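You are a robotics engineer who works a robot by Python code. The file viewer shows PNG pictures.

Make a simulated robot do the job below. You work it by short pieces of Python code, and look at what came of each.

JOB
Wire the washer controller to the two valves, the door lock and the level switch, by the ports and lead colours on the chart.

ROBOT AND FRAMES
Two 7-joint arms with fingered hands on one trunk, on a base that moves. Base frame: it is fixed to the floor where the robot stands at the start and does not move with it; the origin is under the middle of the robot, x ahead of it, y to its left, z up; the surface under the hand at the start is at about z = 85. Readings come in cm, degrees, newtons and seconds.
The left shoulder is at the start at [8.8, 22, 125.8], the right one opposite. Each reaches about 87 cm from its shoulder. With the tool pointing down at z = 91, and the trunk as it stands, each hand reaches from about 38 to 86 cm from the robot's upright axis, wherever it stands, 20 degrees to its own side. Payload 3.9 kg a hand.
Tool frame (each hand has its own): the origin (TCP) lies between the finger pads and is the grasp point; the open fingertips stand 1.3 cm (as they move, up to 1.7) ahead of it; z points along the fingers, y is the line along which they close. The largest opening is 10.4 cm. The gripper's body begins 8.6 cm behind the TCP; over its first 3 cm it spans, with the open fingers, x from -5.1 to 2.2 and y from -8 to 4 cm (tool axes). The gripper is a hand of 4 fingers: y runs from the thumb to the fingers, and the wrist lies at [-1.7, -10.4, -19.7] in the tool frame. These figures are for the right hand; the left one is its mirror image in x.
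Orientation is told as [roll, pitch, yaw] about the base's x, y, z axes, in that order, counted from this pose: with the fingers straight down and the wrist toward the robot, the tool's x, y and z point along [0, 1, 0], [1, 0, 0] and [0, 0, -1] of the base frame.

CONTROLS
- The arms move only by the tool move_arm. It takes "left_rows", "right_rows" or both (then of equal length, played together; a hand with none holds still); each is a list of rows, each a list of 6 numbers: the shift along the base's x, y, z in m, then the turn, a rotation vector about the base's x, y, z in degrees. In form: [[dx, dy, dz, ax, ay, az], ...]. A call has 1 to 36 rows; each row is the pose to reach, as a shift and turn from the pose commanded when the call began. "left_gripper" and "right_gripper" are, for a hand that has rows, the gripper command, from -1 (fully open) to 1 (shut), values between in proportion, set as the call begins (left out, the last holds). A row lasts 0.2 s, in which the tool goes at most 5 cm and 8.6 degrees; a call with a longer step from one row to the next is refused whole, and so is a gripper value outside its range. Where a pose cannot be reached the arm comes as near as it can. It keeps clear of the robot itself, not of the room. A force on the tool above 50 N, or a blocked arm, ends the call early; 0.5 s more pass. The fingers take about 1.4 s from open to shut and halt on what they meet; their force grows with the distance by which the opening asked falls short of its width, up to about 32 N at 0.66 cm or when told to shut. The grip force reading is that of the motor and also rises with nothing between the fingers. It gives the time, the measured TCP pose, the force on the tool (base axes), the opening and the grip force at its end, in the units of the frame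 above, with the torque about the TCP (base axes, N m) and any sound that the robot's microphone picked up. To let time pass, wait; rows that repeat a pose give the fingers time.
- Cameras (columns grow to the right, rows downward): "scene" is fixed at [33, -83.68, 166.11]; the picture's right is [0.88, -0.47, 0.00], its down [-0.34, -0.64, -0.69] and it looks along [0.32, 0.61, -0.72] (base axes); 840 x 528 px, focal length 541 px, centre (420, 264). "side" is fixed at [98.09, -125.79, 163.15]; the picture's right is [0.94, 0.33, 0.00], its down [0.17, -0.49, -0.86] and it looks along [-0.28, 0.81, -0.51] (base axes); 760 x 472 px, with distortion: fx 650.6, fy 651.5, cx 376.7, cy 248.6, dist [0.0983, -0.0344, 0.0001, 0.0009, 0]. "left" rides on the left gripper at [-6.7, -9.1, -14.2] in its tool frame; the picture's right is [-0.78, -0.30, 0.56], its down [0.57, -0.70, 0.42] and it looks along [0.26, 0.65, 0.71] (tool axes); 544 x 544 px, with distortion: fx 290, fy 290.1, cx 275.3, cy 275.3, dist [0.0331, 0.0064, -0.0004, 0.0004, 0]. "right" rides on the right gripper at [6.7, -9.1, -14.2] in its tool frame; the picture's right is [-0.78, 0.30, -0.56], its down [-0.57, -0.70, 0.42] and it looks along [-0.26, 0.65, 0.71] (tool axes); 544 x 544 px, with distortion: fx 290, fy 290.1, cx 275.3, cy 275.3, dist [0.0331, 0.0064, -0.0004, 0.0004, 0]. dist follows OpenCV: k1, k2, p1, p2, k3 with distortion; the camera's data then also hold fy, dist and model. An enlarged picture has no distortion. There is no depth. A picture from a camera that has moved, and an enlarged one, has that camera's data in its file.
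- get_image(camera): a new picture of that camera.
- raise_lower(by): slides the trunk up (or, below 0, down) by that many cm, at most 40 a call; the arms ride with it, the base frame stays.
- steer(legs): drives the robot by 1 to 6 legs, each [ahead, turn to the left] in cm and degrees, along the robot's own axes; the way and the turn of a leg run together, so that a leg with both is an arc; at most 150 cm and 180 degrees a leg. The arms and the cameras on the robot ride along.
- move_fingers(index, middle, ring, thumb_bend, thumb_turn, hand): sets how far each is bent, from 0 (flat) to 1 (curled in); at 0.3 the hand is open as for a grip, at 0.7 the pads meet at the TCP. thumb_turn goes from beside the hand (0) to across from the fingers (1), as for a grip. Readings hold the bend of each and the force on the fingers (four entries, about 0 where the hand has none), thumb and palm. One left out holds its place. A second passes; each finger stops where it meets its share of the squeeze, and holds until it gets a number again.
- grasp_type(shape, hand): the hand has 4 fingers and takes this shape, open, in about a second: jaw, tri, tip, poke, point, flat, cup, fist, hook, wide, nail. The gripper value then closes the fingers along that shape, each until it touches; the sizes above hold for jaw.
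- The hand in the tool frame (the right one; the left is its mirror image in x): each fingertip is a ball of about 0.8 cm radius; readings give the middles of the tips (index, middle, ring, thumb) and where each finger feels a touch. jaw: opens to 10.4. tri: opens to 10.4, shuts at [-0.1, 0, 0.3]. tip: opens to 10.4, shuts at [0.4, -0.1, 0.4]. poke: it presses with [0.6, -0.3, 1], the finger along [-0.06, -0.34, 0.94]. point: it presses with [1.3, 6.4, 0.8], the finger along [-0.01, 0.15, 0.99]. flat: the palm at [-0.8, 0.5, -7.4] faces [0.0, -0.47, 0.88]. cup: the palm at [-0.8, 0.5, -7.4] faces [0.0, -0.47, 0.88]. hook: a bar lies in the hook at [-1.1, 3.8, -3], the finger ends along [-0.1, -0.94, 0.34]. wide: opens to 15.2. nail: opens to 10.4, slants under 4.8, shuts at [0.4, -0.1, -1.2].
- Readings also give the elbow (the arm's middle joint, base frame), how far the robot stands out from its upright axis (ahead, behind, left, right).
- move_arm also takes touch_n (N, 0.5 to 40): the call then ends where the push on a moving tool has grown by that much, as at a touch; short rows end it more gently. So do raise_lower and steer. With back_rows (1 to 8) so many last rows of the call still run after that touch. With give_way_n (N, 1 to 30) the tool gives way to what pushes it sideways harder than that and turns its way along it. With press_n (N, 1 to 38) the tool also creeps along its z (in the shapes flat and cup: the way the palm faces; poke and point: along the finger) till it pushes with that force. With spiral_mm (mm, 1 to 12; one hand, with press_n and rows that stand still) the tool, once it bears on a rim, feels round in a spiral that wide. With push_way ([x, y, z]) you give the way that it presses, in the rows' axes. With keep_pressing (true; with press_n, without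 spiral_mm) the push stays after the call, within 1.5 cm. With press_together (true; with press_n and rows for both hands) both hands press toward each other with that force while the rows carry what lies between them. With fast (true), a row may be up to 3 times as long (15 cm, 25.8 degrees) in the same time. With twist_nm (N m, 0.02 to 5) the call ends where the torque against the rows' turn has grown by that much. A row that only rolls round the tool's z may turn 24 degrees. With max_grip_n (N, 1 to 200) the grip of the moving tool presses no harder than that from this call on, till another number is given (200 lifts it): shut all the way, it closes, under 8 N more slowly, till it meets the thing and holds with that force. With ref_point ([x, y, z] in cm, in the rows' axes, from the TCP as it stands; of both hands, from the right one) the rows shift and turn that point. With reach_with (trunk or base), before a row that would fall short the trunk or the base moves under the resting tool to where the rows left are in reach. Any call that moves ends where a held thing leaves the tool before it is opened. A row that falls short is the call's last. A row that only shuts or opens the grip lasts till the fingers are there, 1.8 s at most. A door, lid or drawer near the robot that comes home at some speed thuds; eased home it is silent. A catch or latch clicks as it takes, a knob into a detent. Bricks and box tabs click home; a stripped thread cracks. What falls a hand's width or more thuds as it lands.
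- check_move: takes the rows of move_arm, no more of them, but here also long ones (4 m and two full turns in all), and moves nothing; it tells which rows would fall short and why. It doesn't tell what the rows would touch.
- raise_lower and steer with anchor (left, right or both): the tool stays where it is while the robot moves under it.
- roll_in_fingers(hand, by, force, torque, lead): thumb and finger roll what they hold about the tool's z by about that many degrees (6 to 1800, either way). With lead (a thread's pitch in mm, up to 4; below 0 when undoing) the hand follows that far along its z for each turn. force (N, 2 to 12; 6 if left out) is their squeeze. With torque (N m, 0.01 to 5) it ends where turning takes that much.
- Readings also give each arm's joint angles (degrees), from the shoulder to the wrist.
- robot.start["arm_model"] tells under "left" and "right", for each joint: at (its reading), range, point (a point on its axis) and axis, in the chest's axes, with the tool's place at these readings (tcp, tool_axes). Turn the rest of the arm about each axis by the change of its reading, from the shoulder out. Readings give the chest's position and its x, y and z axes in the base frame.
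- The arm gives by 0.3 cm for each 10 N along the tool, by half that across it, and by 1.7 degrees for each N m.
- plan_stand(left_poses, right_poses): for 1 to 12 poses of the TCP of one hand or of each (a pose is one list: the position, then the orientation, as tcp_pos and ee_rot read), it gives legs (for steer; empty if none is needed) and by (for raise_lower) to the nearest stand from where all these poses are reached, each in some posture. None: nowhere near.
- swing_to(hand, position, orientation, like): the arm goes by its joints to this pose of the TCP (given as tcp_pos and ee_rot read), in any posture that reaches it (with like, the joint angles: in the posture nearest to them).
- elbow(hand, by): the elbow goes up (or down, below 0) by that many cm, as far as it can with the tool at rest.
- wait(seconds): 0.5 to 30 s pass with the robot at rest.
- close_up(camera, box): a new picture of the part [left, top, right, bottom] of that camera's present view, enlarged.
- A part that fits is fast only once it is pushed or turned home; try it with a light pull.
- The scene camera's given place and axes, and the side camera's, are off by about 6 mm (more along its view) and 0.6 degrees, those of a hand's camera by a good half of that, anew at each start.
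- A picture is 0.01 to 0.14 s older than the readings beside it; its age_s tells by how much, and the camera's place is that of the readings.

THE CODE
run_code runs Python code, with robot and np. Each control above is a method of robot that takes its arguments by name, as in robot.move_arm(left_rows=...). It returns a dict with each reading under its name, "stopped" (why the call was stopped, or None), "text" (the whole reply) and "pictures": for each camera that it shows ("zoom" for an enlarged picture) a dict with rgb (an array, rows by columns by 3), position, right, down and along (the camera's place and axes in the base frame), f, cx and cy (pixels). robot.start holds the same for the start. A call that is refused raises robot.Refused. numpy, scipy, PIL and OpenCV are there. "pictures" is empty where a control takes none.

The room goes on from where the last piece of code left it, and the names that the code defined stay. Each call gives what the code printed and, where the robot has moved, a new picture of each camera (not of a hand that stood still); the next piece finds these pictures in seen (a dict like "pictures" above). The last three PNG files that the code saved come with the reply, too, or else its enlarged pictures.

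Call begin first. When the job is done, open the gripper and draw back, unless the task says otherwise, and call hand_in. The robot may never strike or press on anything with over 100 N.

Request:
begin()

```text
The code runs in /workdir/runs/start0.
clock: 0.0
left_tcp_pos: [54.22, 8.85, 120.44]
left_ee_rot: [0.1, 0.0, 0.0]
left_ft_force: [-0.4, 0.4, 0.3]
left_ft_torque: [-0.05, 0.01, 0.0]
left_opening: 10.37
left_grip_force: 0.0
left_shape: jaw
left_bend: [0.3, 0.3, 0.3, 0.3, 0.98]
left_finger forces: [0.1, 0.0, 0.0, 0.0, 0.0, 0.0]
left_fingertips: [[-1.21, 5.9, 0.25], [1.12, 5.98, 0.4], [3.45, 5.97, -0.06], [0.02, -6.0, 0.1]]
left_joint angles: [62.6, 47.7, -35.0, 124.1, 53.9, -108.8, 67.3]
left_elbow: [32.68, 37.63, 120.45]
right_tcp_pos: [52.76, -29.99, 122.16]
right_ee_rot: [0.0, 0.0, 0.0]
right_ft_force: [0.2, 0.5, -0.7]
right_ft_torque: [-0.02, -0.03, 0.02]
right_opening: 10.38
right_grip_force: 0.0
right_shape: jaw
right_bend: [0.3, 0.3, 0.3, 0.3, 0.98]
right_finger forces: [0.0, 0.1, 0.1, 0.0, 0.0, 0.0]
right_fingertips: [[1.18, 5.89, 0.3], [-1.09, 5.96, 0.47], [-3.41, 5.87, -0.03], [0.02, -6.02, 0.08]]
right_joint angles: [34.9, 90.9, -8.6, 126.6, 80.7, -82.0, 47.1]
right_elbow: [15.37, -50.4, 128.16]
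trunk travel left (down, up): [-70.0, 24.0]
robot x, y, heading: [0.24, 0.16, 0.3]
stands out: [61.9, 23.5, 45.0, 57.0]
chest position: [0.04, 0.12, 124.76]
chest axes: [[1.0, 0.0, -0.0002], [0.0, 1.0, 0.0001], [0.0002, -0.0001, 1.0]]
at 0 s; pictures: scene, right, left, side
```

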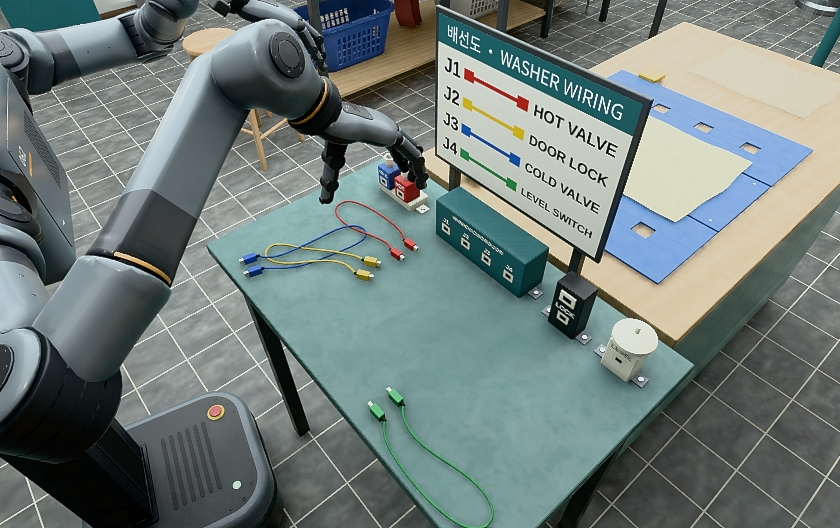

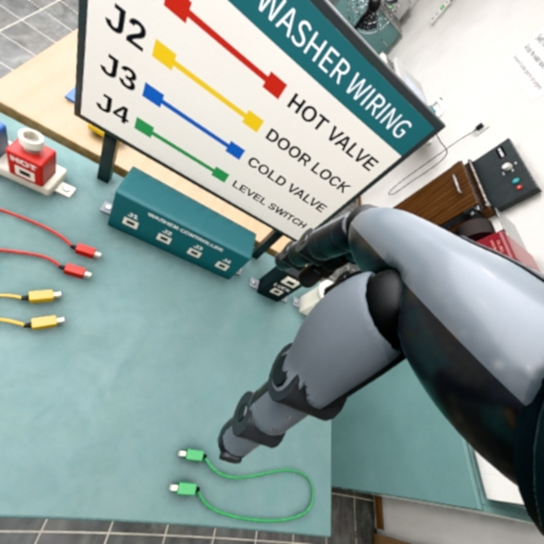

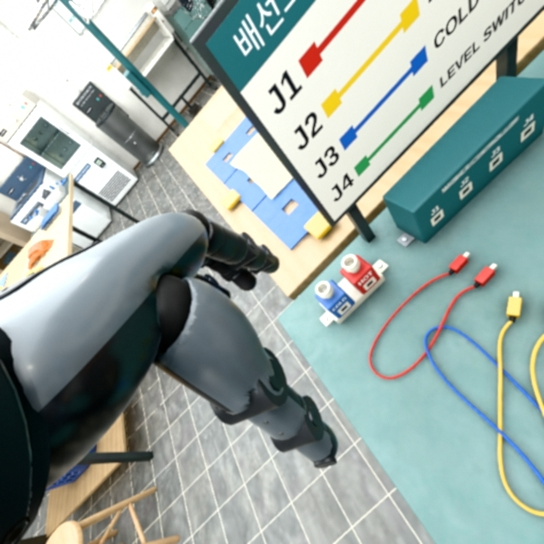

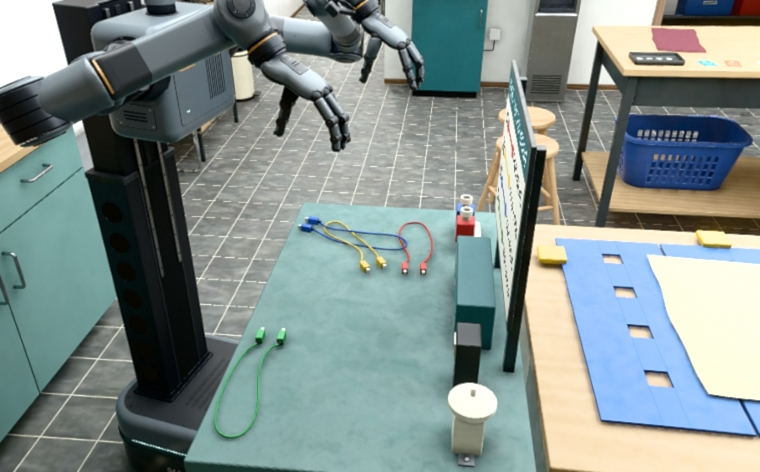

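```python
print(robot.start.keys())
for k,v in robot.start['pictures'].items():
    print(k,{a:b for a,b in v.items() if a!='rgb'})
print(robot.start['arm_model'])
r=robot.close_up(camera='scene',box=[420,170,570,310])
r=robot.close_up(camera='scene',box=[530,260,680,400])
r=robot.close_up(camera='scene',box=[320,140,450,280])
```

```text
dict_keys(['stopped', 'text', 'clock', 'left_tcp_pos', 'left_ee_rot', 'left_ft_force', 'left_ft_torque', 'left_opening', 'left_grip_force', 'left_shape', 'left_bend', 'left_finger forces', 'left_fingertips', 'left_joint angles', 'left_elbow', 'right_tcp_pos', 'right_ee_rot', 'right_ft_force', 'right_ft_torque', 'right_opening', 'right_grip_force', 'right_shape', 'right_bend', 'right_finger forces', 'right_fingertips', 'right_joint angles', 'right_elbow', 'trunk travel left (down, up)', 'robot x, y, heading', 'stands out', 'chest position', 'chest axes', 'pictures', 'arm_model'])
scene {'position': array([ 33.  , -83.68, 166.11]), 'right': array([ 0.8821, -0.471 ,  0.    ]), 'down': array([-0.3415, -0.6395, -0.6888]), 'along': array([ 0.3244,  0.6076, -0.725 ]), 'f': 541.1, 'cx': 420.0, 'cy': 264.0, 'age_s': 0.101}
right {'position': array([ 43.8 , -23.27, 136.39]), 'right': array([ 0.2953, -0.7759,  0.5573]), 'down': array([-0.7025, -0.5718, -0.4237]), 'along': array([ 0.6476, -0.2664, -0.7139]), 'f': 290.0, 'cx': 275.3, 'cy': 275.3, 'fy': 290.1, 'dist': array([ 0.0331,  0.0064, -0.0004,  0.0004,  0.    ]), 'model': 'radial', 'age_s': 0.075}
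left {'position': array([ 45.02,   2.22, 134.79]), 'right': array([-0.2966, -0.7759, -0.5568]), 'down': array([-0.7016,  0.5725, -0.4242]), 'along': array([ 0.648 ,  0.2647, -0.7142]), 'f': 290.0, 'cx': 275.3, 'cy': 275.3, 'fy': 290.1, 'dist': array([ 0.0331,  0.0064, -0.0004,  0.0004,  0.    ]), 'model': 'radial', 'age_s': 0.098}
side {'position': array([  98.09, -125.79,  163.15]), 'right': array([0.9447, 0.3279, 0.    ]), 'down': array([ 0.1686, -0.4857, -0.8577]), 'along': array([-0.2813,  0.8103, -0.5142]), 'f': 650.6, 'cx': 376.7, 'cy': 248.6, 'fy': 651.5, 'dist': array([ 0.0983, -0.0344,  0.0001,  0.0009,  0.    ]), 'model': 'radial', 'age_s': 0.08}
{'left': {'at': [62.61, 47.72, -34.99, 124.05, 53.86, -108.75, 67.3], 'range': [[-66.0, 170.0], [-23.0, 147.0], [-147.0, 147.0], [2.0, 144.0], [-164.0, 164.0], [-115.0, 115.0], [-172.0, 172.0]], 'point': [[6.98, 15.36, 0.01], [8.8, 21.99, 1.07], [15.44, 27.21, -0.91], [32.81, 37.48, -4.28], [36.83, 28.36, 1.06], [43.64, 10.49, 15.52], [46.95, 10.49, 11.13]], 'axis': [[0.0001, -0.9554, -0.2955], [0.4599, -0.2623, 0.8483], [-0.7649, -0.6024, 0.2284], [0.1058, -0.4672, -0.8778], [-0.0982, 0.8735, -0.4768], [-0.7367, -0.3859, -0.5553], [-0.6019, 0.0001, 0.7985]], 'slides': [False, False, False, False, False, False, False], 'tcp': [54.09, 8.81, -4.13], 'tool_axes': [[0.0, 1.0, -0.0001], [1.0, 0.0, 0.0002], [0.0002, -0.0001, -1.0]]}, 'right': {'at': [34.86, 90.91, -8.61, 126.58, 80.74, -82.03, 47.1], 'range': [[-66.0, 170.0], [-23.0, 147.0], [-147.0, 147.0], [2.0, 144.0], [-164.0, 164.0], [-115.0, 115.0], [-172.0, 172.0]], 'point': [[6.98, -15.35, 0.01], [8.15, -22.19, 0.36], [9.54, -30.73, 0.92], [15.45, -50.16, 3.45], [24.2, -44.3, 7.56], [42.21, -31.67, 17.12], [45.52, -31.68, 12.72]], 'axis': [[-0.0001, -0.9553, 0.2956],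 [-0.8204, -0.169, -0.5462], [0.1602, -0.985, 0.064], [-0.4199, -0.0093, 0.9075], [0.6218, 0.7254, 0.2952], [0.5849, -0.6808, 0.4409], [0.602, 0.0, -0.7985]], 'slides': [False, False, False, False, False, False, False], 'tcp': [52.66, -30.0, -2.54], 'tool_axes': [[0.0001, 1.0, 0.0], [1.0, -0.0001, 0.0002], [0.0002, 0.0, -1.0]]}}
at 0 s; pictures: 002_zoom.png, 003_zoom.png, 004_zoom.png
```

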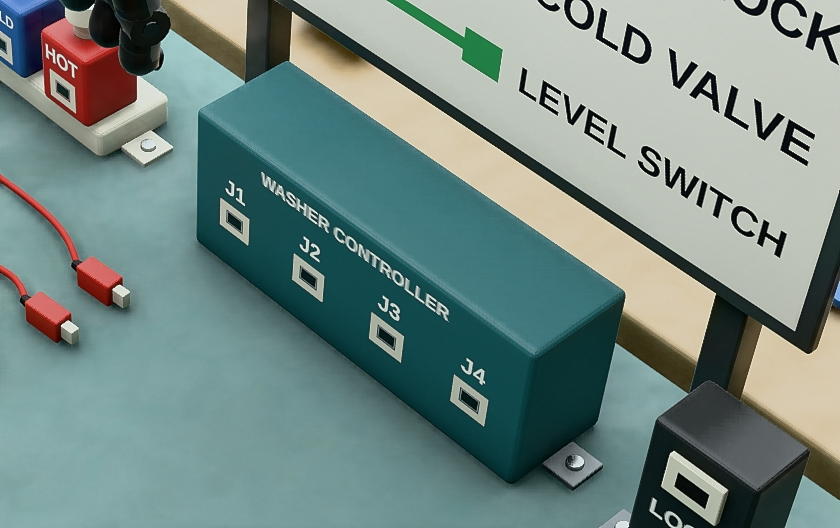

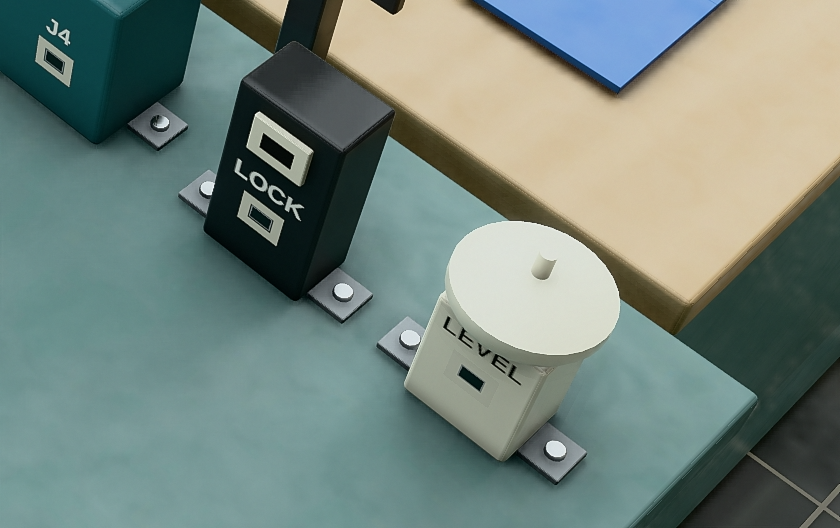

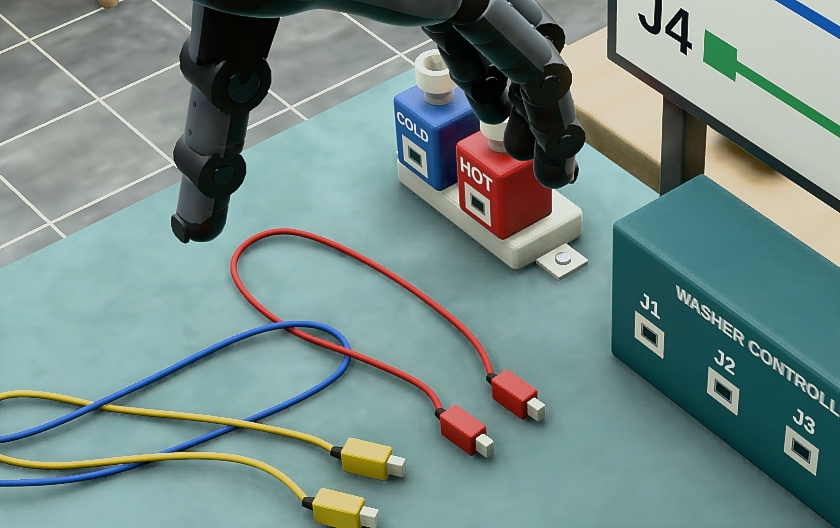

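```python
r1=robot.close_up(camera='scene',box=[225,195,425,320])
r2=robot.close_up(camera='scene',box=[330,370,440,440])
r3=robot.close_up(camera='side',box=[285,190,485,315])
print({a:b for a,b in r1['pictures']['zoom'].items() if a!='rgb'})
print(r1['text'])
```

```text
{'position': array([ 33.  , -83.68, 166.11]), 'right': array([ 0.8821, -0.471 ,  0.    ]), 'down': array([-0.3415, -0.6395, -0.6888]), 'along': array([ 0.3244,  0.6076, -0.725 ]), 'f': 2272.5, 'cx': 819.0, 'cy': 291.3, 'age_s': 0.101}
4.20 times; it has an f, cx and cy of its own
at 0 s; pictures: 005_zoom.png, 006_zoom.png, 007_zoom.png
```

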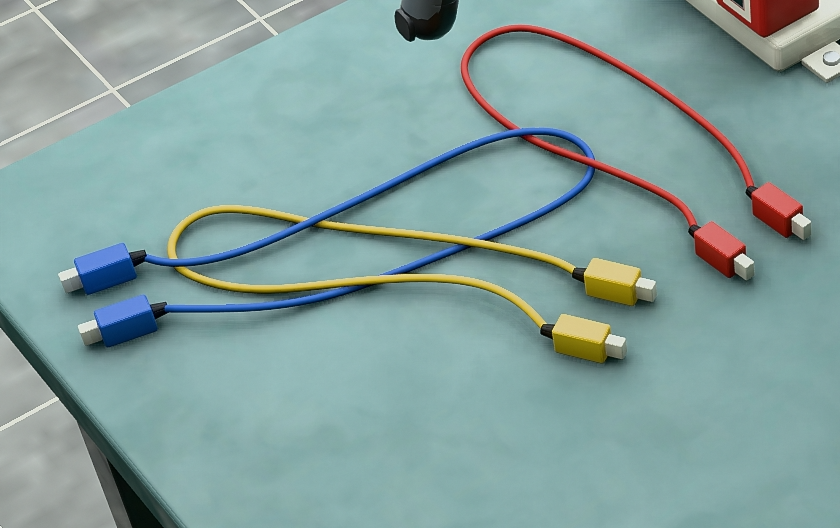

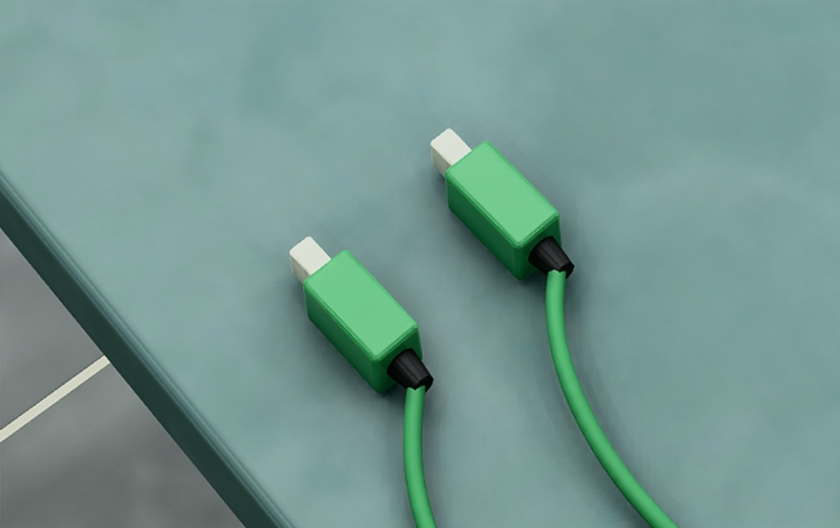

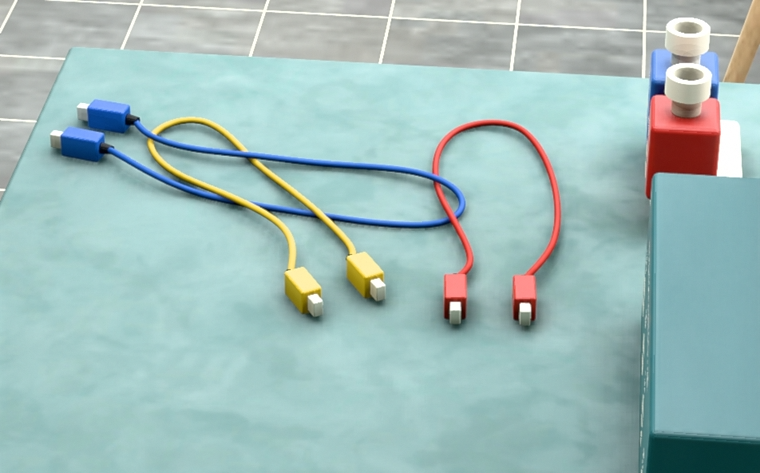

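```python
import cv2, numpy as np
from PIL import Image
from scipy.spatial.transform import Rotation as Rot
np.set_printoptions(precision=2,suppress=True,linewidth=160)
def ray(c,u,v):
    f=c['f']; fy=c.get('fy',f)
    if 'dist' in c and c['dist'] is not None:
        K=np.array([[f,0,c['cx']],[0,fy,c['cy']],[0,0,1.]])
        p=cv2.undistortPoints(np.array([[[u,v]]],float),K,np.array(c['dist'],float))[0,0]
    else: p=[(u-c['cx'])/f,(v-c['cy'])/fy]
    d=np.array(c['along'])+p[0]*np.array(c['right'])+p[1]*np.array(c['down'])
    return np.array(c['position'],float),d/np.linalg.norm(d)
def onz(c,u,v,z):
    o,d=ray(c,u,v); return o+d*(z-o[2])/d[2]
def onx(c,u,v,x):
    o,d=ray(c,u,v); return o+d*(x-o[0])/d[0]
def proj(c,P):
    P=np.array(P,float)-np.array(c['position']); x=P@c['right'];y=P@c['down'];z=P@c['along']
    x=x/z;y=y/z
    if 'dist' in c and c['dist'] is not None:
        k1,k2,p1,p2,k3=c['dist']; r2=x*x+y*y; s=1+k1*r2+k2*r2*r2+k3*r2**3
        x,y=x*s+2*p1*x*y+p2*(r2+2*x*x), y*s+p1*(r2+2*y*y)+2*p2*x*y
    return np.stack([c['cx']+c['f']*x,c['cy']+c.get('fy',c['f'])*y],-1)
def tri(*obs):
    A=np.zeros((3,3));b=np.zeros(3);rs=[]
    for c,u,v in obs:
        o,d=ray(c,u,v);M=np.eye(3)-np.outer(d,d);A+=M;b+=M@o;rs.append((o,M))
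    P=np.linalg.solve(A,b)
    return P,np.array([np.linalg.norm(M@(P-o)) for o,M in rs])
S0=robot.start['pictures']
Z={}
def zoom(name,cam,box):
    r=robot.close_up(camera=cam,box=[float(b) for b in box]); Z[name]=r['pictures']['zoom']; return Z[name]
a=r1['pictures']['zoom']; b=r3['pictures']['zoom']
print('red1 tip',tri((a,804,228),(b,524,316)))
print('red2 tip',tri((a,746,268),(b,454,315)))
print('yel1 tip',tri((a,652,291),(b,379,292)))
print('yel2 tip',tri((a,623,348),(b,317,307)))
print('blue1 tip',tri((a,62,282),(b,78,112)))
print('blue2 tip',tri((a,82,334),(b,51,139)))
zoom('rc','right',[95,155,265,325])
zoom('lc','left',[370,80,544,254])
zoom('lv','left',[300,235,400,335])
```

```text
red1 tip (array([ 69.48, -13.82,  87.84]), array([0.14, 0.14]))
red2 tip (array([ 65.75, -14.91,  87.81]), array([0.11, 0.11]))
yel1 tip (array([ 61.09, -14.24,  87.92]), array([0.14, 0.14]))
yel2 tip (array([ 58.34, -16.95,  87.98]), array([0.14, 0.14]))
blue1 tip (array([36.48, -1.02, 88.41]), array([0.1, 0.1]))
blue2 tip (array([36.39, -4.83, 88.45]), array([0.08, 0.08]))
at 0 s; pictures: 008_zoom.png, 009_zoom.png, 010_zoom.png
```

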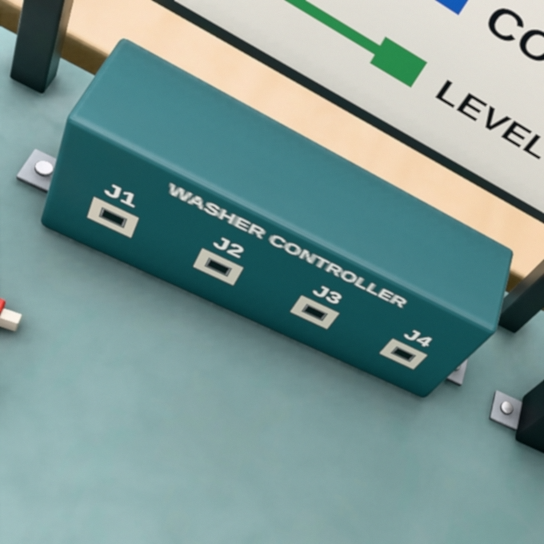

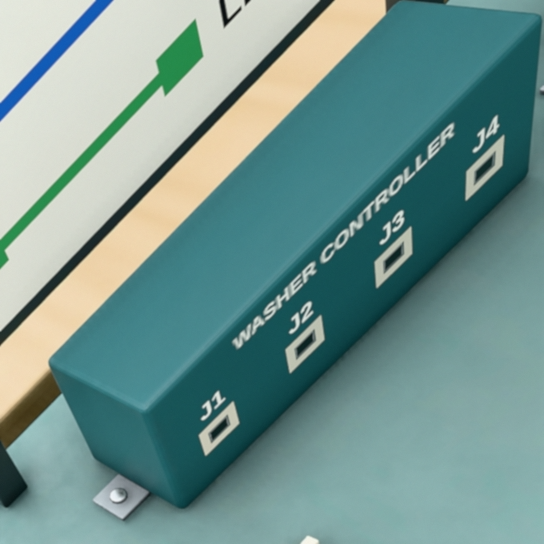

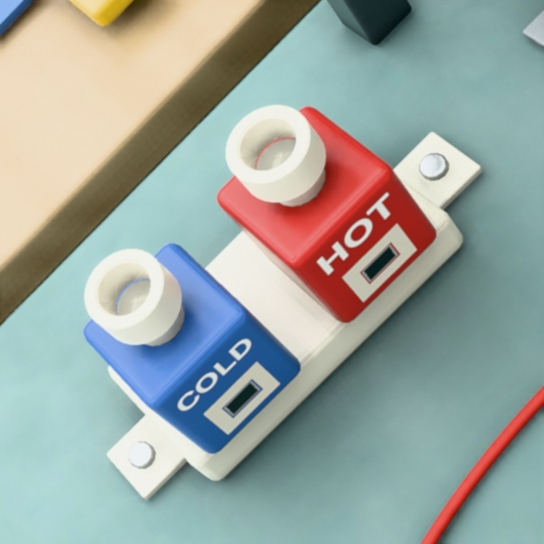

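```python
sc=zoom('sc','scene',[420,170,570,310])
rc,lc,lv=Z['rc'],Z['lc'],Z['lv']
obs={'J1':((234,220),(113,217),(219,428)),'J2':((308,277),(218,266),(305,344)),'J3':((386,337),(314,312),(393,256)),'J4':((469,399),(403,353),(485,168))}
for k,(s,r,l) in obs.items():
    print(k,'all',tri((sc,*s),(rc,*r),(lc,*l)),'hands',tri((rc,*r),(lc,*l)))
sv=zoom('sv','scene',[320,140,450,280])
print('HOT',tri((sv,478,203),(lv,379,263)))
print('COLD',tri((sv,415,157),(lv,241,398)))
print('corner bottom J1',tri((sc,197,241),(rc,41,222),(lc,183,508)))
print('corner top J1',tri((sc,199,112),(rc,69,119),(lc,145,411)))
print('corner bottom J4',tri((sc,512,484),(rc,425,397),(lc,527,175)))
print('corner top J4',tri((sc,533,355),(rc,497,330),(lc,541,14)))
zoom('sl','scene',[530,260,680,400])
zoom('sdl','side',[400,310,540,470])
zoom('s3','scene',[440,210,490,260])
```

```text
J1 all (array([ 77.1 , -11.64,  87.74]), array([0.64, 0.11, 0.73])) hands (array([ 76.6 , -11.64,  87.91]), array([0.4, 0.4]))
J2 all (array([ 78.37, -17.61,  87.83]), array([0.6, 0.1, 0.7])) hands (array([ 77.93, -17.59,  87.93]), array([0.39, 0.39]))
J3 all (array([ 79.61, -23.58,  87.97]), array([0.56, 0.03, 0.59])) hands (array([ 79.29, -23.57,  87.93]), array([0.31, 0.31]))
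J4 all (array([ 80.83, -29.5 ,  88.12]), array([0.59, 0.08, 0.65])) hands (array([ 80.63, -29.55,  87.9 ]), array([0.35, 0.35]))
HOT (array([73.97,  3.81, 87.08]), array([0.79, 0.79]))
COLD (array([72.74, 10.17, 86.69]), array([0.79, 0.79]))
corner bottom J1 (array([76.68, -8.25, 83.61]), array([0.61, 0.24, 0.77]))
corner top J1 (array([76.67, -8.23, 93.36]), array([0.55, 0.19, 0.68]))
corner bottom J4 (array([ 81.8 , -32.8 ,  84.21]), array([0.63, 0.15, 0.7 ]))
corner top J4 (array([ 81.68, -32.77,  94.17]), array([0.4 , 0.22, 0.55]))
at 0 s; pictures: 013_zoom.png, 014_zoom.png, 015_zoom.png
```

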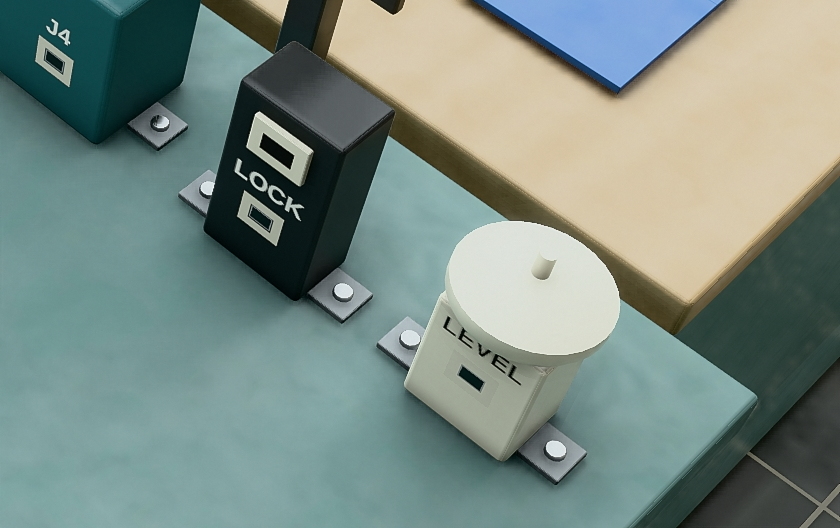

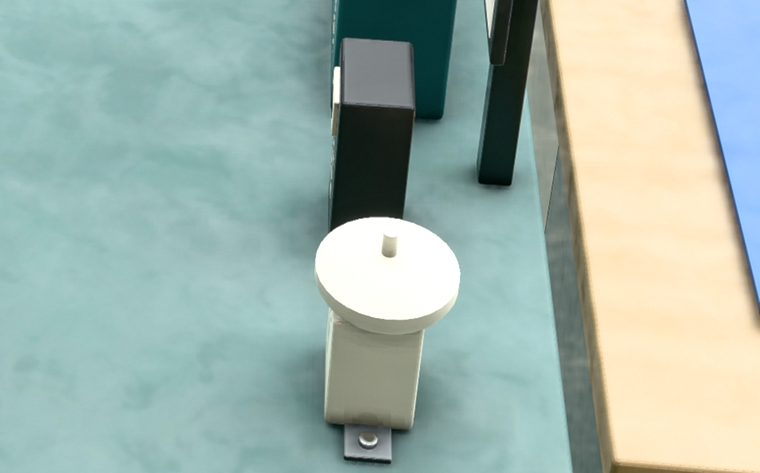

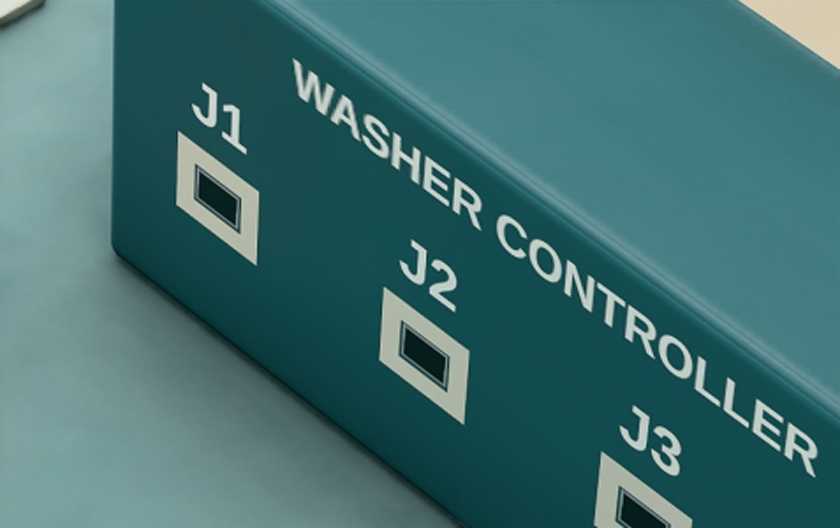

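```python
R0=np.array([[0,1,0],[1,0,0],[0,0,-1.]]).T
def e2R(e): return Rot.from_euler('xyz',e,degrees=True).as_matrix()@R0
def R2e(R): return Rot.from_matrix(R@R0.T).as_euler('xyz',degrees=True)
def rv(v): return Rot.from_rotvec(np.radians(v)).as_matrix()
ST=dict(robot.start)
def upd(r):
    for k,v in r.items():
        if k not in('pictures',): ST[k]=v
    return r
def pose(h): return np.array(ST[h+'_tcp_pos'],float), e2R(ST[h+'_ee_rot'])
def brief(h,r=None):
    print(h,'t',ST['clock'],'pos',np.array(ST[h+'_tcp_pos']),'rot',np.array(ST[h+'_ee_rot']),'F',np.array(ST[h+'_ft_force']),'open',ST[h+'_opening'],'grip',ST[h+'_grip_force'],'stop',ST['stopped'])
def mkrows(p0,Ra,p1,Rb,step=4.0,ang=7.5,minn=1):
    d=np.array(p1,float)-p0; w=np.degrees(Rot.from_matrix(Rb@Ra.T).as_rotvec())
    n=max(minn,int(np.ceil(np.linalg.norm(d)/step)),int(np.ceil(np.linalg.norm(w)/ang)))
    return [list(d/100*(i+1)/n)+list(w*(i+1)/n) for i in range(n)]
def goto(h,p,R=None,step=4.0,ang=7.5,grip=None,quiet=False,**kw):
    p0,Ra=pose(h)
    if R is None: R=Ra
    rows=mkrows(p0,Ra,p,R,step,ang)
    if len(rows)>36:
        # split
        n=len(rows); k=30/n
        pm=p0+(np.array(p)-p0)*k; Rm=rv(np.array(rows[-1][3:])*k)@Ra
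        r=goto(h,pm,Rm,step,ang,grip,True,**kw)
        if r['stopped']: brief(h); return r
        return goto(h,p,R,step,ang,None,quiet,**kw)
    a={h+'_rows':[[float(x) for x in q] for q in rows]}
    if grip is not None: a[h+'_gripper']=float(grip)
    r=upd(robot.move_arm(**a,**kw))
    if not quiet: brief(h)
    return r
def chk(h,p,R):
    p0,Ra=pose(h)
    rows=mkrows(p0,Ra,p,R,12,20)
    return robot.check_move(**{h+'_rows':[[float(x) for x in q] for q in rows]})['text']
r=upd(robot.grasp_type(shape='tip',hand='right')); print(r['text'])
r=upd(robot.grasp_type(shape='nail',hand='left')); print(r['text'])
```

```text
clock: 0.9
left_tcp_pos: [54.22, 8.84, 120.44]
left_ee_rot: [0.1, 0.0, 0.0]
left_ft_force: [-0.1, 0.5, -0.5]
left_ft_torque: [0.0, 0.04, 0.0]
left_opening: 10.37
left_grip_force: 0.0
left_shape: jaw
left_bend: [0.3, 0.3, 0.3, 0.3, 0.98]
left_finger forces: [0.1, 0.0, 0.1, 0.0, 0.0, 0.0]
left_fingertips: [[-1.21, 5.9, 0.25], [1.12, 5.98, 0.4], [3.45, 5.97, -0.06], [0.02, -6.0, 0.1]]
left_joint angles: [62.6, 47.7, -35.0, 124.1, 53.9, -108.8, 67.3]
left_elbow: [32.68, 37.63, 120.45]
right_tcp_pos: [52.75, -29.99, 122.16]
right_ee_rot: [0.0, 0.0, 0.0]
right_ft_force: [-0.6, -0.4, 0.0]
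right_ft_torque: [0.02, -0.01, -0.01]
right_opening: 9.85
right_grip_force: 0.0
right_shape: tip
right_bend: [0.32, 0.9, 0.94, 0.3, 0.98]
right_finger forces: [0.0, 0.1, 0.0, 0.1, 0.0, 0.1]
right_fingertips: [[1.22, 5.78, 0.32], [-1.11, -0.37, -4.16], [-2.92, -0.73, -5.2], [0.02, -6.02, 0.08]]
right_joint angles: [34.9, 90.9, -8.6, 126.6, 80.7, -82.0, 47.1]
right_elbow: [15.37, -50.4, 128.16]
trunk travel left (down, up): [-70.0, 24.0]
robot x, y, heading: [0.24, 0.16, 0.3]
stands out: [61.9, 23.5, 45.0, 57.0]
chest position: [0.04, 0.12, 124.76]
chest axes: [[1.0, 0.0, -0.0001], [0.0, 1.0, 0.0001], [0.0001, -0.0001, 1.0]]
clock: 1.8
left_tcp_pos: [54.22, 8.85, 120.45]
left_ee_rot: [0.1, 0.0, 0.0]
left_ft_force: [-0.7, -0.6, 0.0]
left_ft_torque: [0.02, -0.01, 0.02]
left_opening: 9.79
left_grip_force: 0.0
left_shape: nail
left_bend: [0.32, 0.9, 0.92, 0.3, 0.98]
left_finger forces: [0.0, 0.0, 0.0, 0.0, 0.0, 0.0]
left_fingertips: [[-1.21, 5.82, 0.24], [1.08, -0.23, -4.1], [2.99, -0.83, -4.86], [0.02, -6.0, 0.1]]
left_joint angles: [62.6, 47.7, -35.0, 124.1, 53.9, -108.8, 67.3]
left_elbow: [32.68, 37.63, 120.45]
right_tcp_pos: [52.76, -29.99, 122.17]
right_ee_rot: [0.0, 0.0, 0.0]
right_ft_force: [0.3, 0.9, 0.1]
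right_ft_torque: [-0.03, 0.0, 0.0]
right_opening: 9.8
right_grip_force: 0.1
right_shape: tip
right_bend: [0.32, 0.93, 0.95, 0.3, 0.98]
right_finger forces: [0.0, 0.0, 0.0, 0.0, 0.0, 0.0]
right_fingertips: [[1.22, 5.78, 0.32], [-1.09, -0.29, -4.48], [-3.04, -0.69, -5.43], [0.02, -6.02, 0.08]]
right_joint angles: [34.9, 90.9, -8.6, 126.6, 80.7, -82.0, 47.1]
right_elbow: [15.37, -50.4, 128.16]
trunk travel left (down, up): [-70.0, 24.0]
robot x, y, heading: [0.24, 0.16, 0.3]
stands out: [60.9, 23.5, 45.0, 57.0]
chest position: [0.04, 0.12, 124.76]
chest axes: [[1.0, 0.0, -0.0001], [0.0, 1.0, 0.0001], [0.0001, -0.0001, 1.0]]
at 2 s; pictures: scene, right, left, side
```

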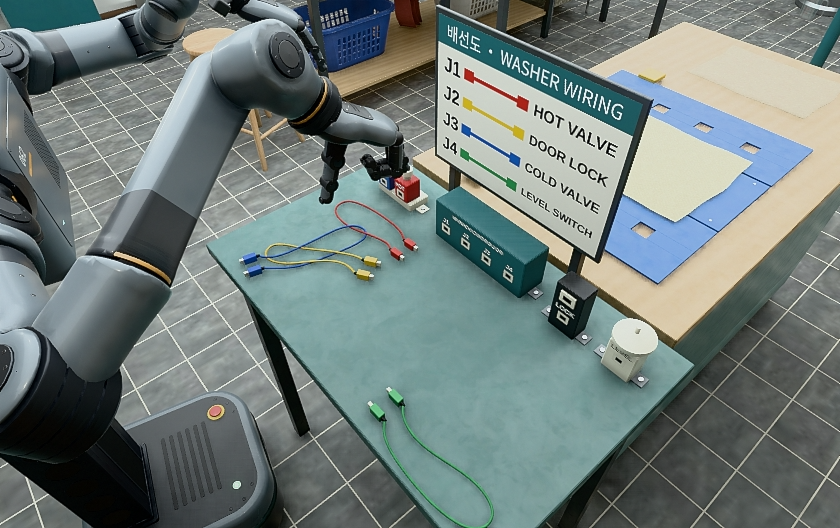

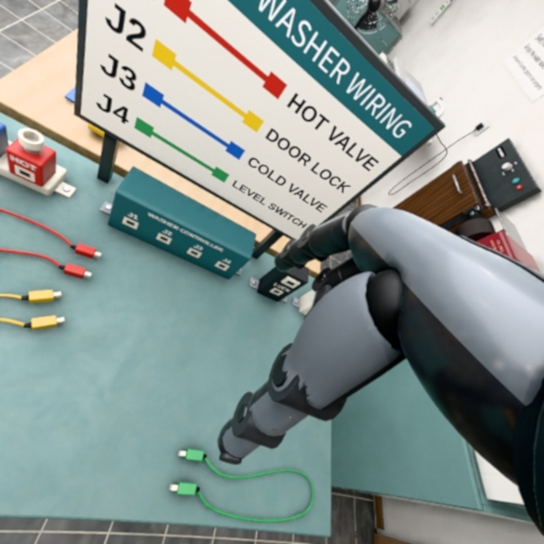

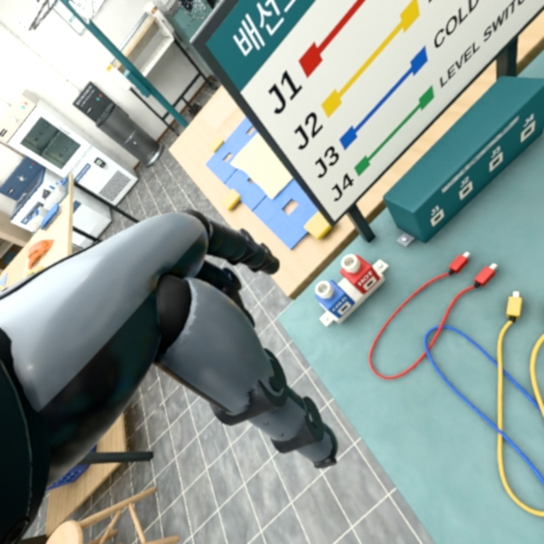

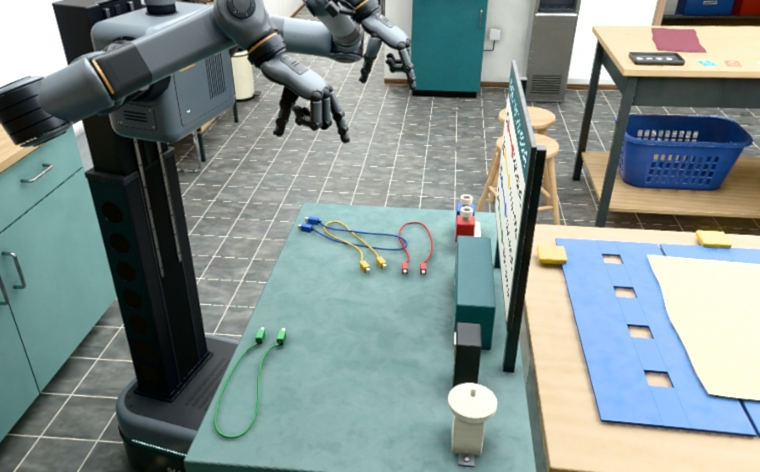

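```python
VIEWS=[]
def snap(h,tag=''):
    r=robot.get_image(camera=h); c=r['pictures'][h]
    c['cam']=h; c['tag']=tag
    if h in('left','right'): c['tcp']=pose(h)
    VIEWS.append(c); return c
for k in ['scene','side','left','right']: snap(k,'start')
goto('right',[58,-30,100],e2R([0,0,0]))
c=snap('right','a')
print(ST['right_joint angles'],ST['chest position'])
P=np.array([65.7,-14.9,85.5]); print(proj(c,P))
print(onz(S0['scene'],397,397,86),onz(S0['scene'],377,411,86))
```

```text
right t 3.6 pos [ 57.61 -30.03 100.24] rot [0. 0. 0.] F [-0.2 -0.3  0.1] open 9.8 grip 0.1 stop None
[23.1, 74.7, -30.7, 119.8, 47.5, -63.6, 49.9] [0.01, 0.13, 124.76]
[100.12 230.64]
[ 51.18 -41.54  86.  ] [ 47.19 -42.29  86.  ]
at 4 s; pictures: scene, right, side
```

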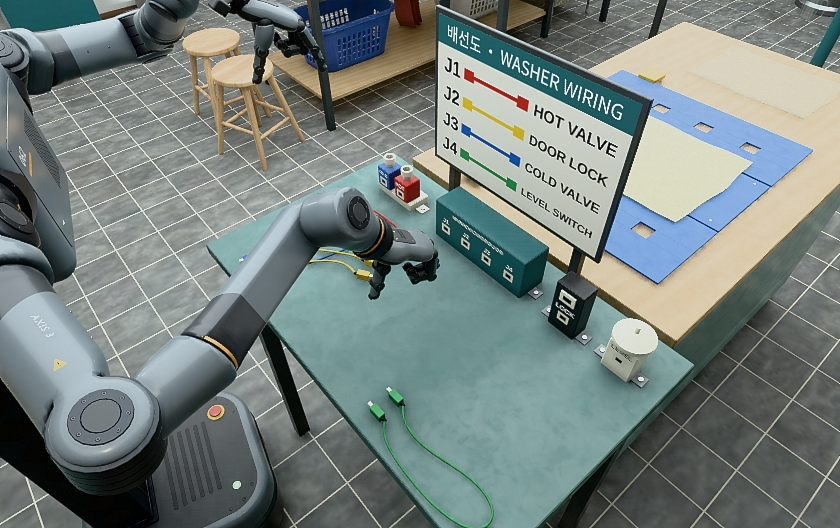

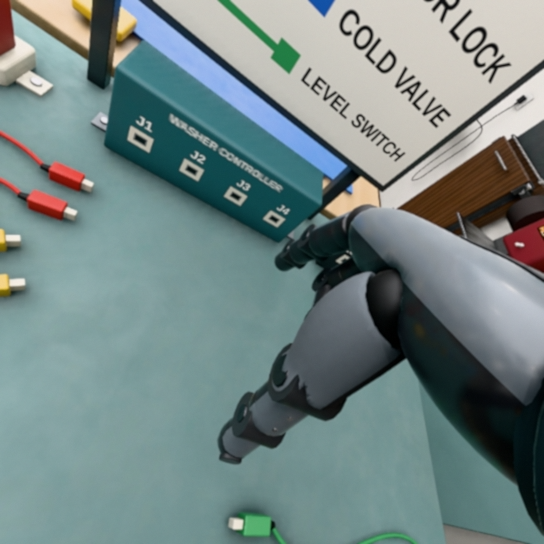

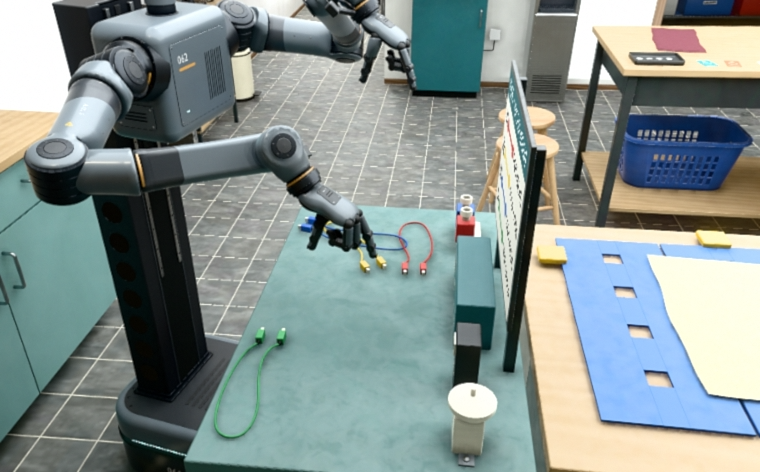

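```python
upd(robot.wait(seconds=0.5)); brief('right')
zoom('a1','right',[10,145,100,235])
zoom('a2','right',[115,105,215,205])
zoom('a3','right',[205,470,279,544])
```

```text
right t 4.2 pos [ 57.63 -30.04 100.26] rot [0. 0. 0.] F [-0.1 -0.1 -0.5] open 9.8 grip 0.2 stop None
at 4 s; pictures: scene, side, 027_zoom.png, 028_zoom.png, 029_zoom.png
```

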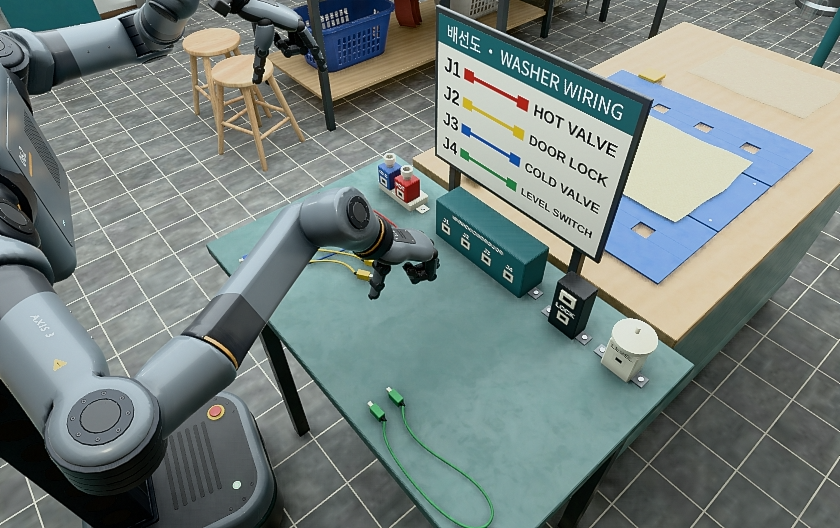

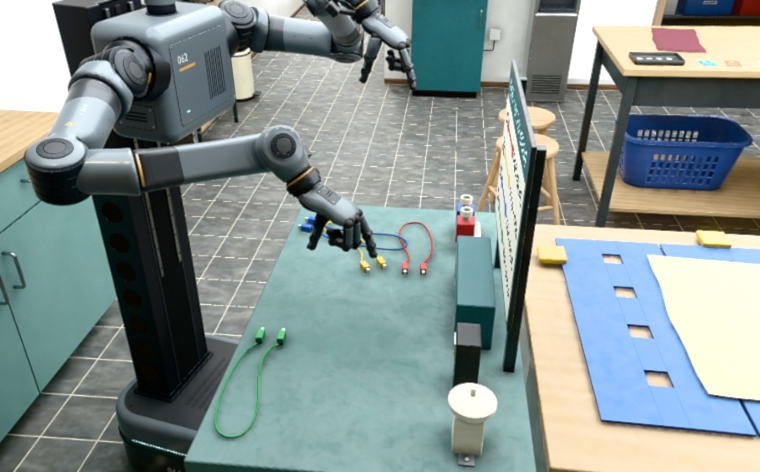

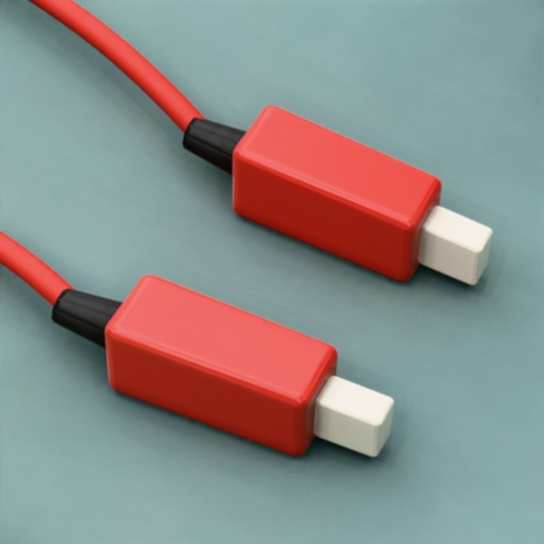

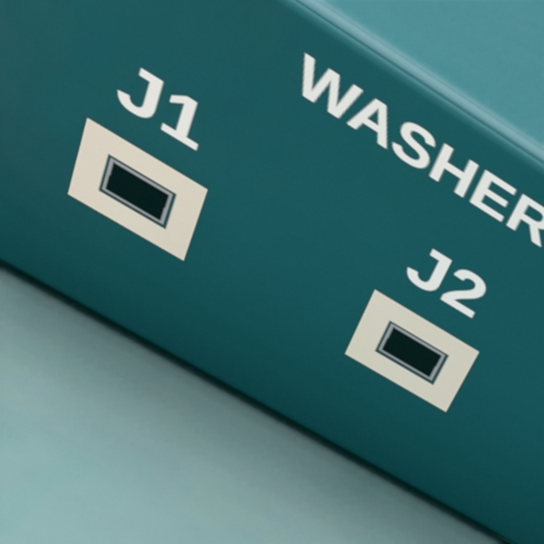

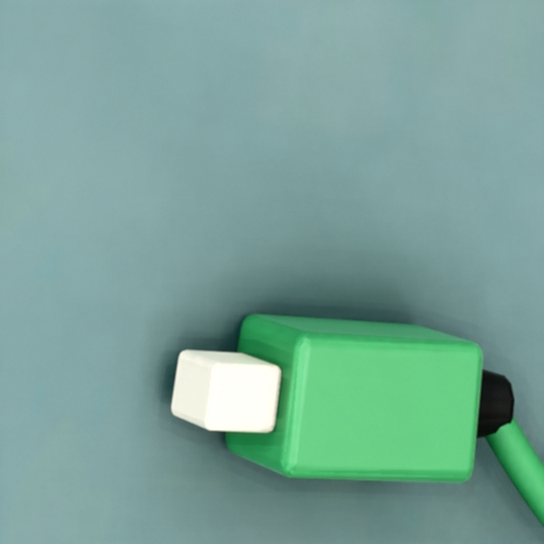

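```python
def onplane(c,u,v,p,n):
    o,d=ray(c,u,v); return o+d*((np.array(p)-o)@n)/(d@n)
print('J1',tri((Z['a2'],137,191),(rc,113,217)),tri((Z['a2'],137,191),(sc,234,220)),tri((Z['a2'],137,191),(lc,219,428)))
print('J2',tri((Z['a2'],412,352),(rc,218,266)),tri((Z['a2'],412,352),(sc,308,277)),tri((Z['a2'],412,352),(lc,305,344)))
th=np.radians(12.5); n=np.array([np.cos(th),np.sin(th),0])
for pts in ([(88,117),(208,188),(185,261),(68,193)],[(107,154),(177,194),(166,229),(98,190)],[(113,163),(169,196),(160,222),(104,189)]):
    Q=[onplane(Z['a2'],u,v,[76.8,-11.6,88],n) for u,v in pts]
    print([round(np.linalg.norm(Q[i]-Q[(i+1)%4]),2) for i in range(4)],np.mean(Q,0))
for zt in (85.5,86,86.5):
    Q=[onz(Z['a1'],u,v,zt) for u,v in [(145,275),(338,347),(303,402),(105,327)]]
    print(zt,[round(np.linalg.norm(Q[i]-Q[(i+1)%4]),2) for i in range(4)],np.mean(Q,0))
    ax=Q[2]-Q[3]; ax/=np.linalg.norm(ax); nn=np.cross(ax,[0,0,1])
    print([onplane(Z['a1'],u,v,Q[2],nn) for u,v in [(110,388),(300,457)]])
    N=[onplane(Z['a1'],u,v,Q[2]-nn*np.sign(nn[0])*-0.35,nn) for u,v in [(316,402),(378,427),(375,457),(313,435)]]
    print(N)
    print(np.linalg.norm(onz(Z['a1'],394,399,N[1][2])-onz(Z['a1'],378,427,N[1][2])))
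```

```text
J1 (array([ 76.41, -11.68,  88.78]), array([0.15, 0.15])) (array([ 78.2 , -10.74,  87.06]), array([0.03, 0.03])) (array([ 75.92, -11.49,  88.74]), array([0.32, 0.32]))
J2 (array([ 77.95, -17.53,  88.53]), array([0.12, 0.12])) (array([ 79.17, -17.14,  87.51]), array([0.09, 0.09])) (array([ 77.26, -17.37,  88.72]), array([0.32, 0.32]))
[np.float64(2.46), np.float64(2.08), np.float64(2.5), np.float64(2.05)] [ 76.75 -11.38  88.38]
[np.float64(1.44), np.float64(0.99), np.float64(1.43), np.float64(0.97)] [ 76.75 -11.38  88.35]
[np.float64(1.16), np.float64(0.75), np.float64(1.18), np.float64(0.74)] [ 76.75 -11.37  88.32]
85.5 [np.float64(2.6), np.float64(1.24), np.float64(2.61), np.float64(1.17)] [ 65.39 -10.07  85.5 ]
[array([64.43, -9.  , 83.92]), array([ 65.2 , -11.5 ,  83.94])]
[array([ 65.55, -11.44,  85.11]), array([ 65.81, -12.29,  85.07]), array([ 65.81, -12.3 ,  84.19]), array([ 65.55, -11.44,  84.16])]
0.6318169693067358
86 [np.float64(2.56), np.float64(1.22), np.float64(2.57), np.float64(1.15)] [ 65.1 -10.3  86. ]
[array([64.16, -9.25, 84.45]), array([ 64.91, -11.7 ,  84.47])]
[array([ 65.26, -11.64,  85.6 ]), array([ 65.52, -12.47,  85.57]), array([ 65.52, -12.48,  84.71]), array([ 65.26, -11.64,  84.67])]
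0.6210816288576643
86.5 [np.float64(2.51), np.float64(1.2), np.float64(2.52), np.float64(1.13)] [ 64.81 -10.53  86.5 ]
[array([63.89, -9.5 , 84.98]), array([ 64.63, -11.91,  85.  ])]
[array([ 64.98, -11.84,  86.1 ]), array([ 65.23, -12.66,  86.06]), array([ 65.23, -12.67,  85.22]), array([ 64.97, -11.84,  85.19])]
0.6103462884085797
at 4 s; pictures: none, as the robot has not moved
```

```python
import time
def hold(h,grip=None,n=1,**kw):
    a={h+'_rows':[[0.]*6]*n}
    if grip is not None: a[h+'_gripper']=float(grip)
    return upd(robot.move_arm(**a,**kw))
for g in (0.0,0.4,0.6,0.75):
    hold('right',g); print(g,ST['right_opening'],ST['right_bend'],ST['right_fingertips'])
def zat(name,cam,P,half):
    c=robot.get_image(camera=cam)['pictures'][cam]; u,v=proj(c,P)
    H,W=c['rgb'].shape[:2]; hx=half*W/H
    u=min(max(u,hx),W-hx); v=min(max(v,half),H-half)
    z=zoom(name,cam,[u-hx,v-half,u+hx,v+half]); z['cam']=cam
    if cam in('left','right'): z['tcp']=pose(cam)
    return z
p,R=pose('right')
zat('h1','scene',p+[-3,0,5],50); zat('h2','side',p+[-3,0,5],55); zat('h3','right',p,100)
```

```text
0.0 5.13 [0.51, 0.93, 0.95, 0.51, 1.0] [[1.02, 3.34, 0.36], [-1.17, -0.3, -4.63], [-3.04, -0.69, -5.43], [0.07, -3.33, 0.33]]
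0.4 2.91 [0.59, 0.93, 0.95, 0.59, 1.0] [[0.95, 2.21, 0.36], [-1.17, -0.3, -4.63], [-3.04, -0.69, -5.43], [-0.02, -2.44, 0.21]]
0.6 2.01 [0.62, 0.93, 0.95, 0.63, 1.0] [[0.83, 1.68, 0.46], [-1.11, -0.35, -4.44], [-3.04, -0.69, -5.43], [0.03, -1.75, 0.23]]
0.75 1.28 [0.71, 0.94, 0.95, 0.67, 1.0] [[0.84, 0.76, 0.24], [-1.01, -0.42, -4.76], [-3.05, -0.67, -5.44], [0.02, -0.85, 0.06]]
at 10 s; pictures: scene, right, side, 036_zoom.png, 038_zoom.png, 040_zoom.png
```

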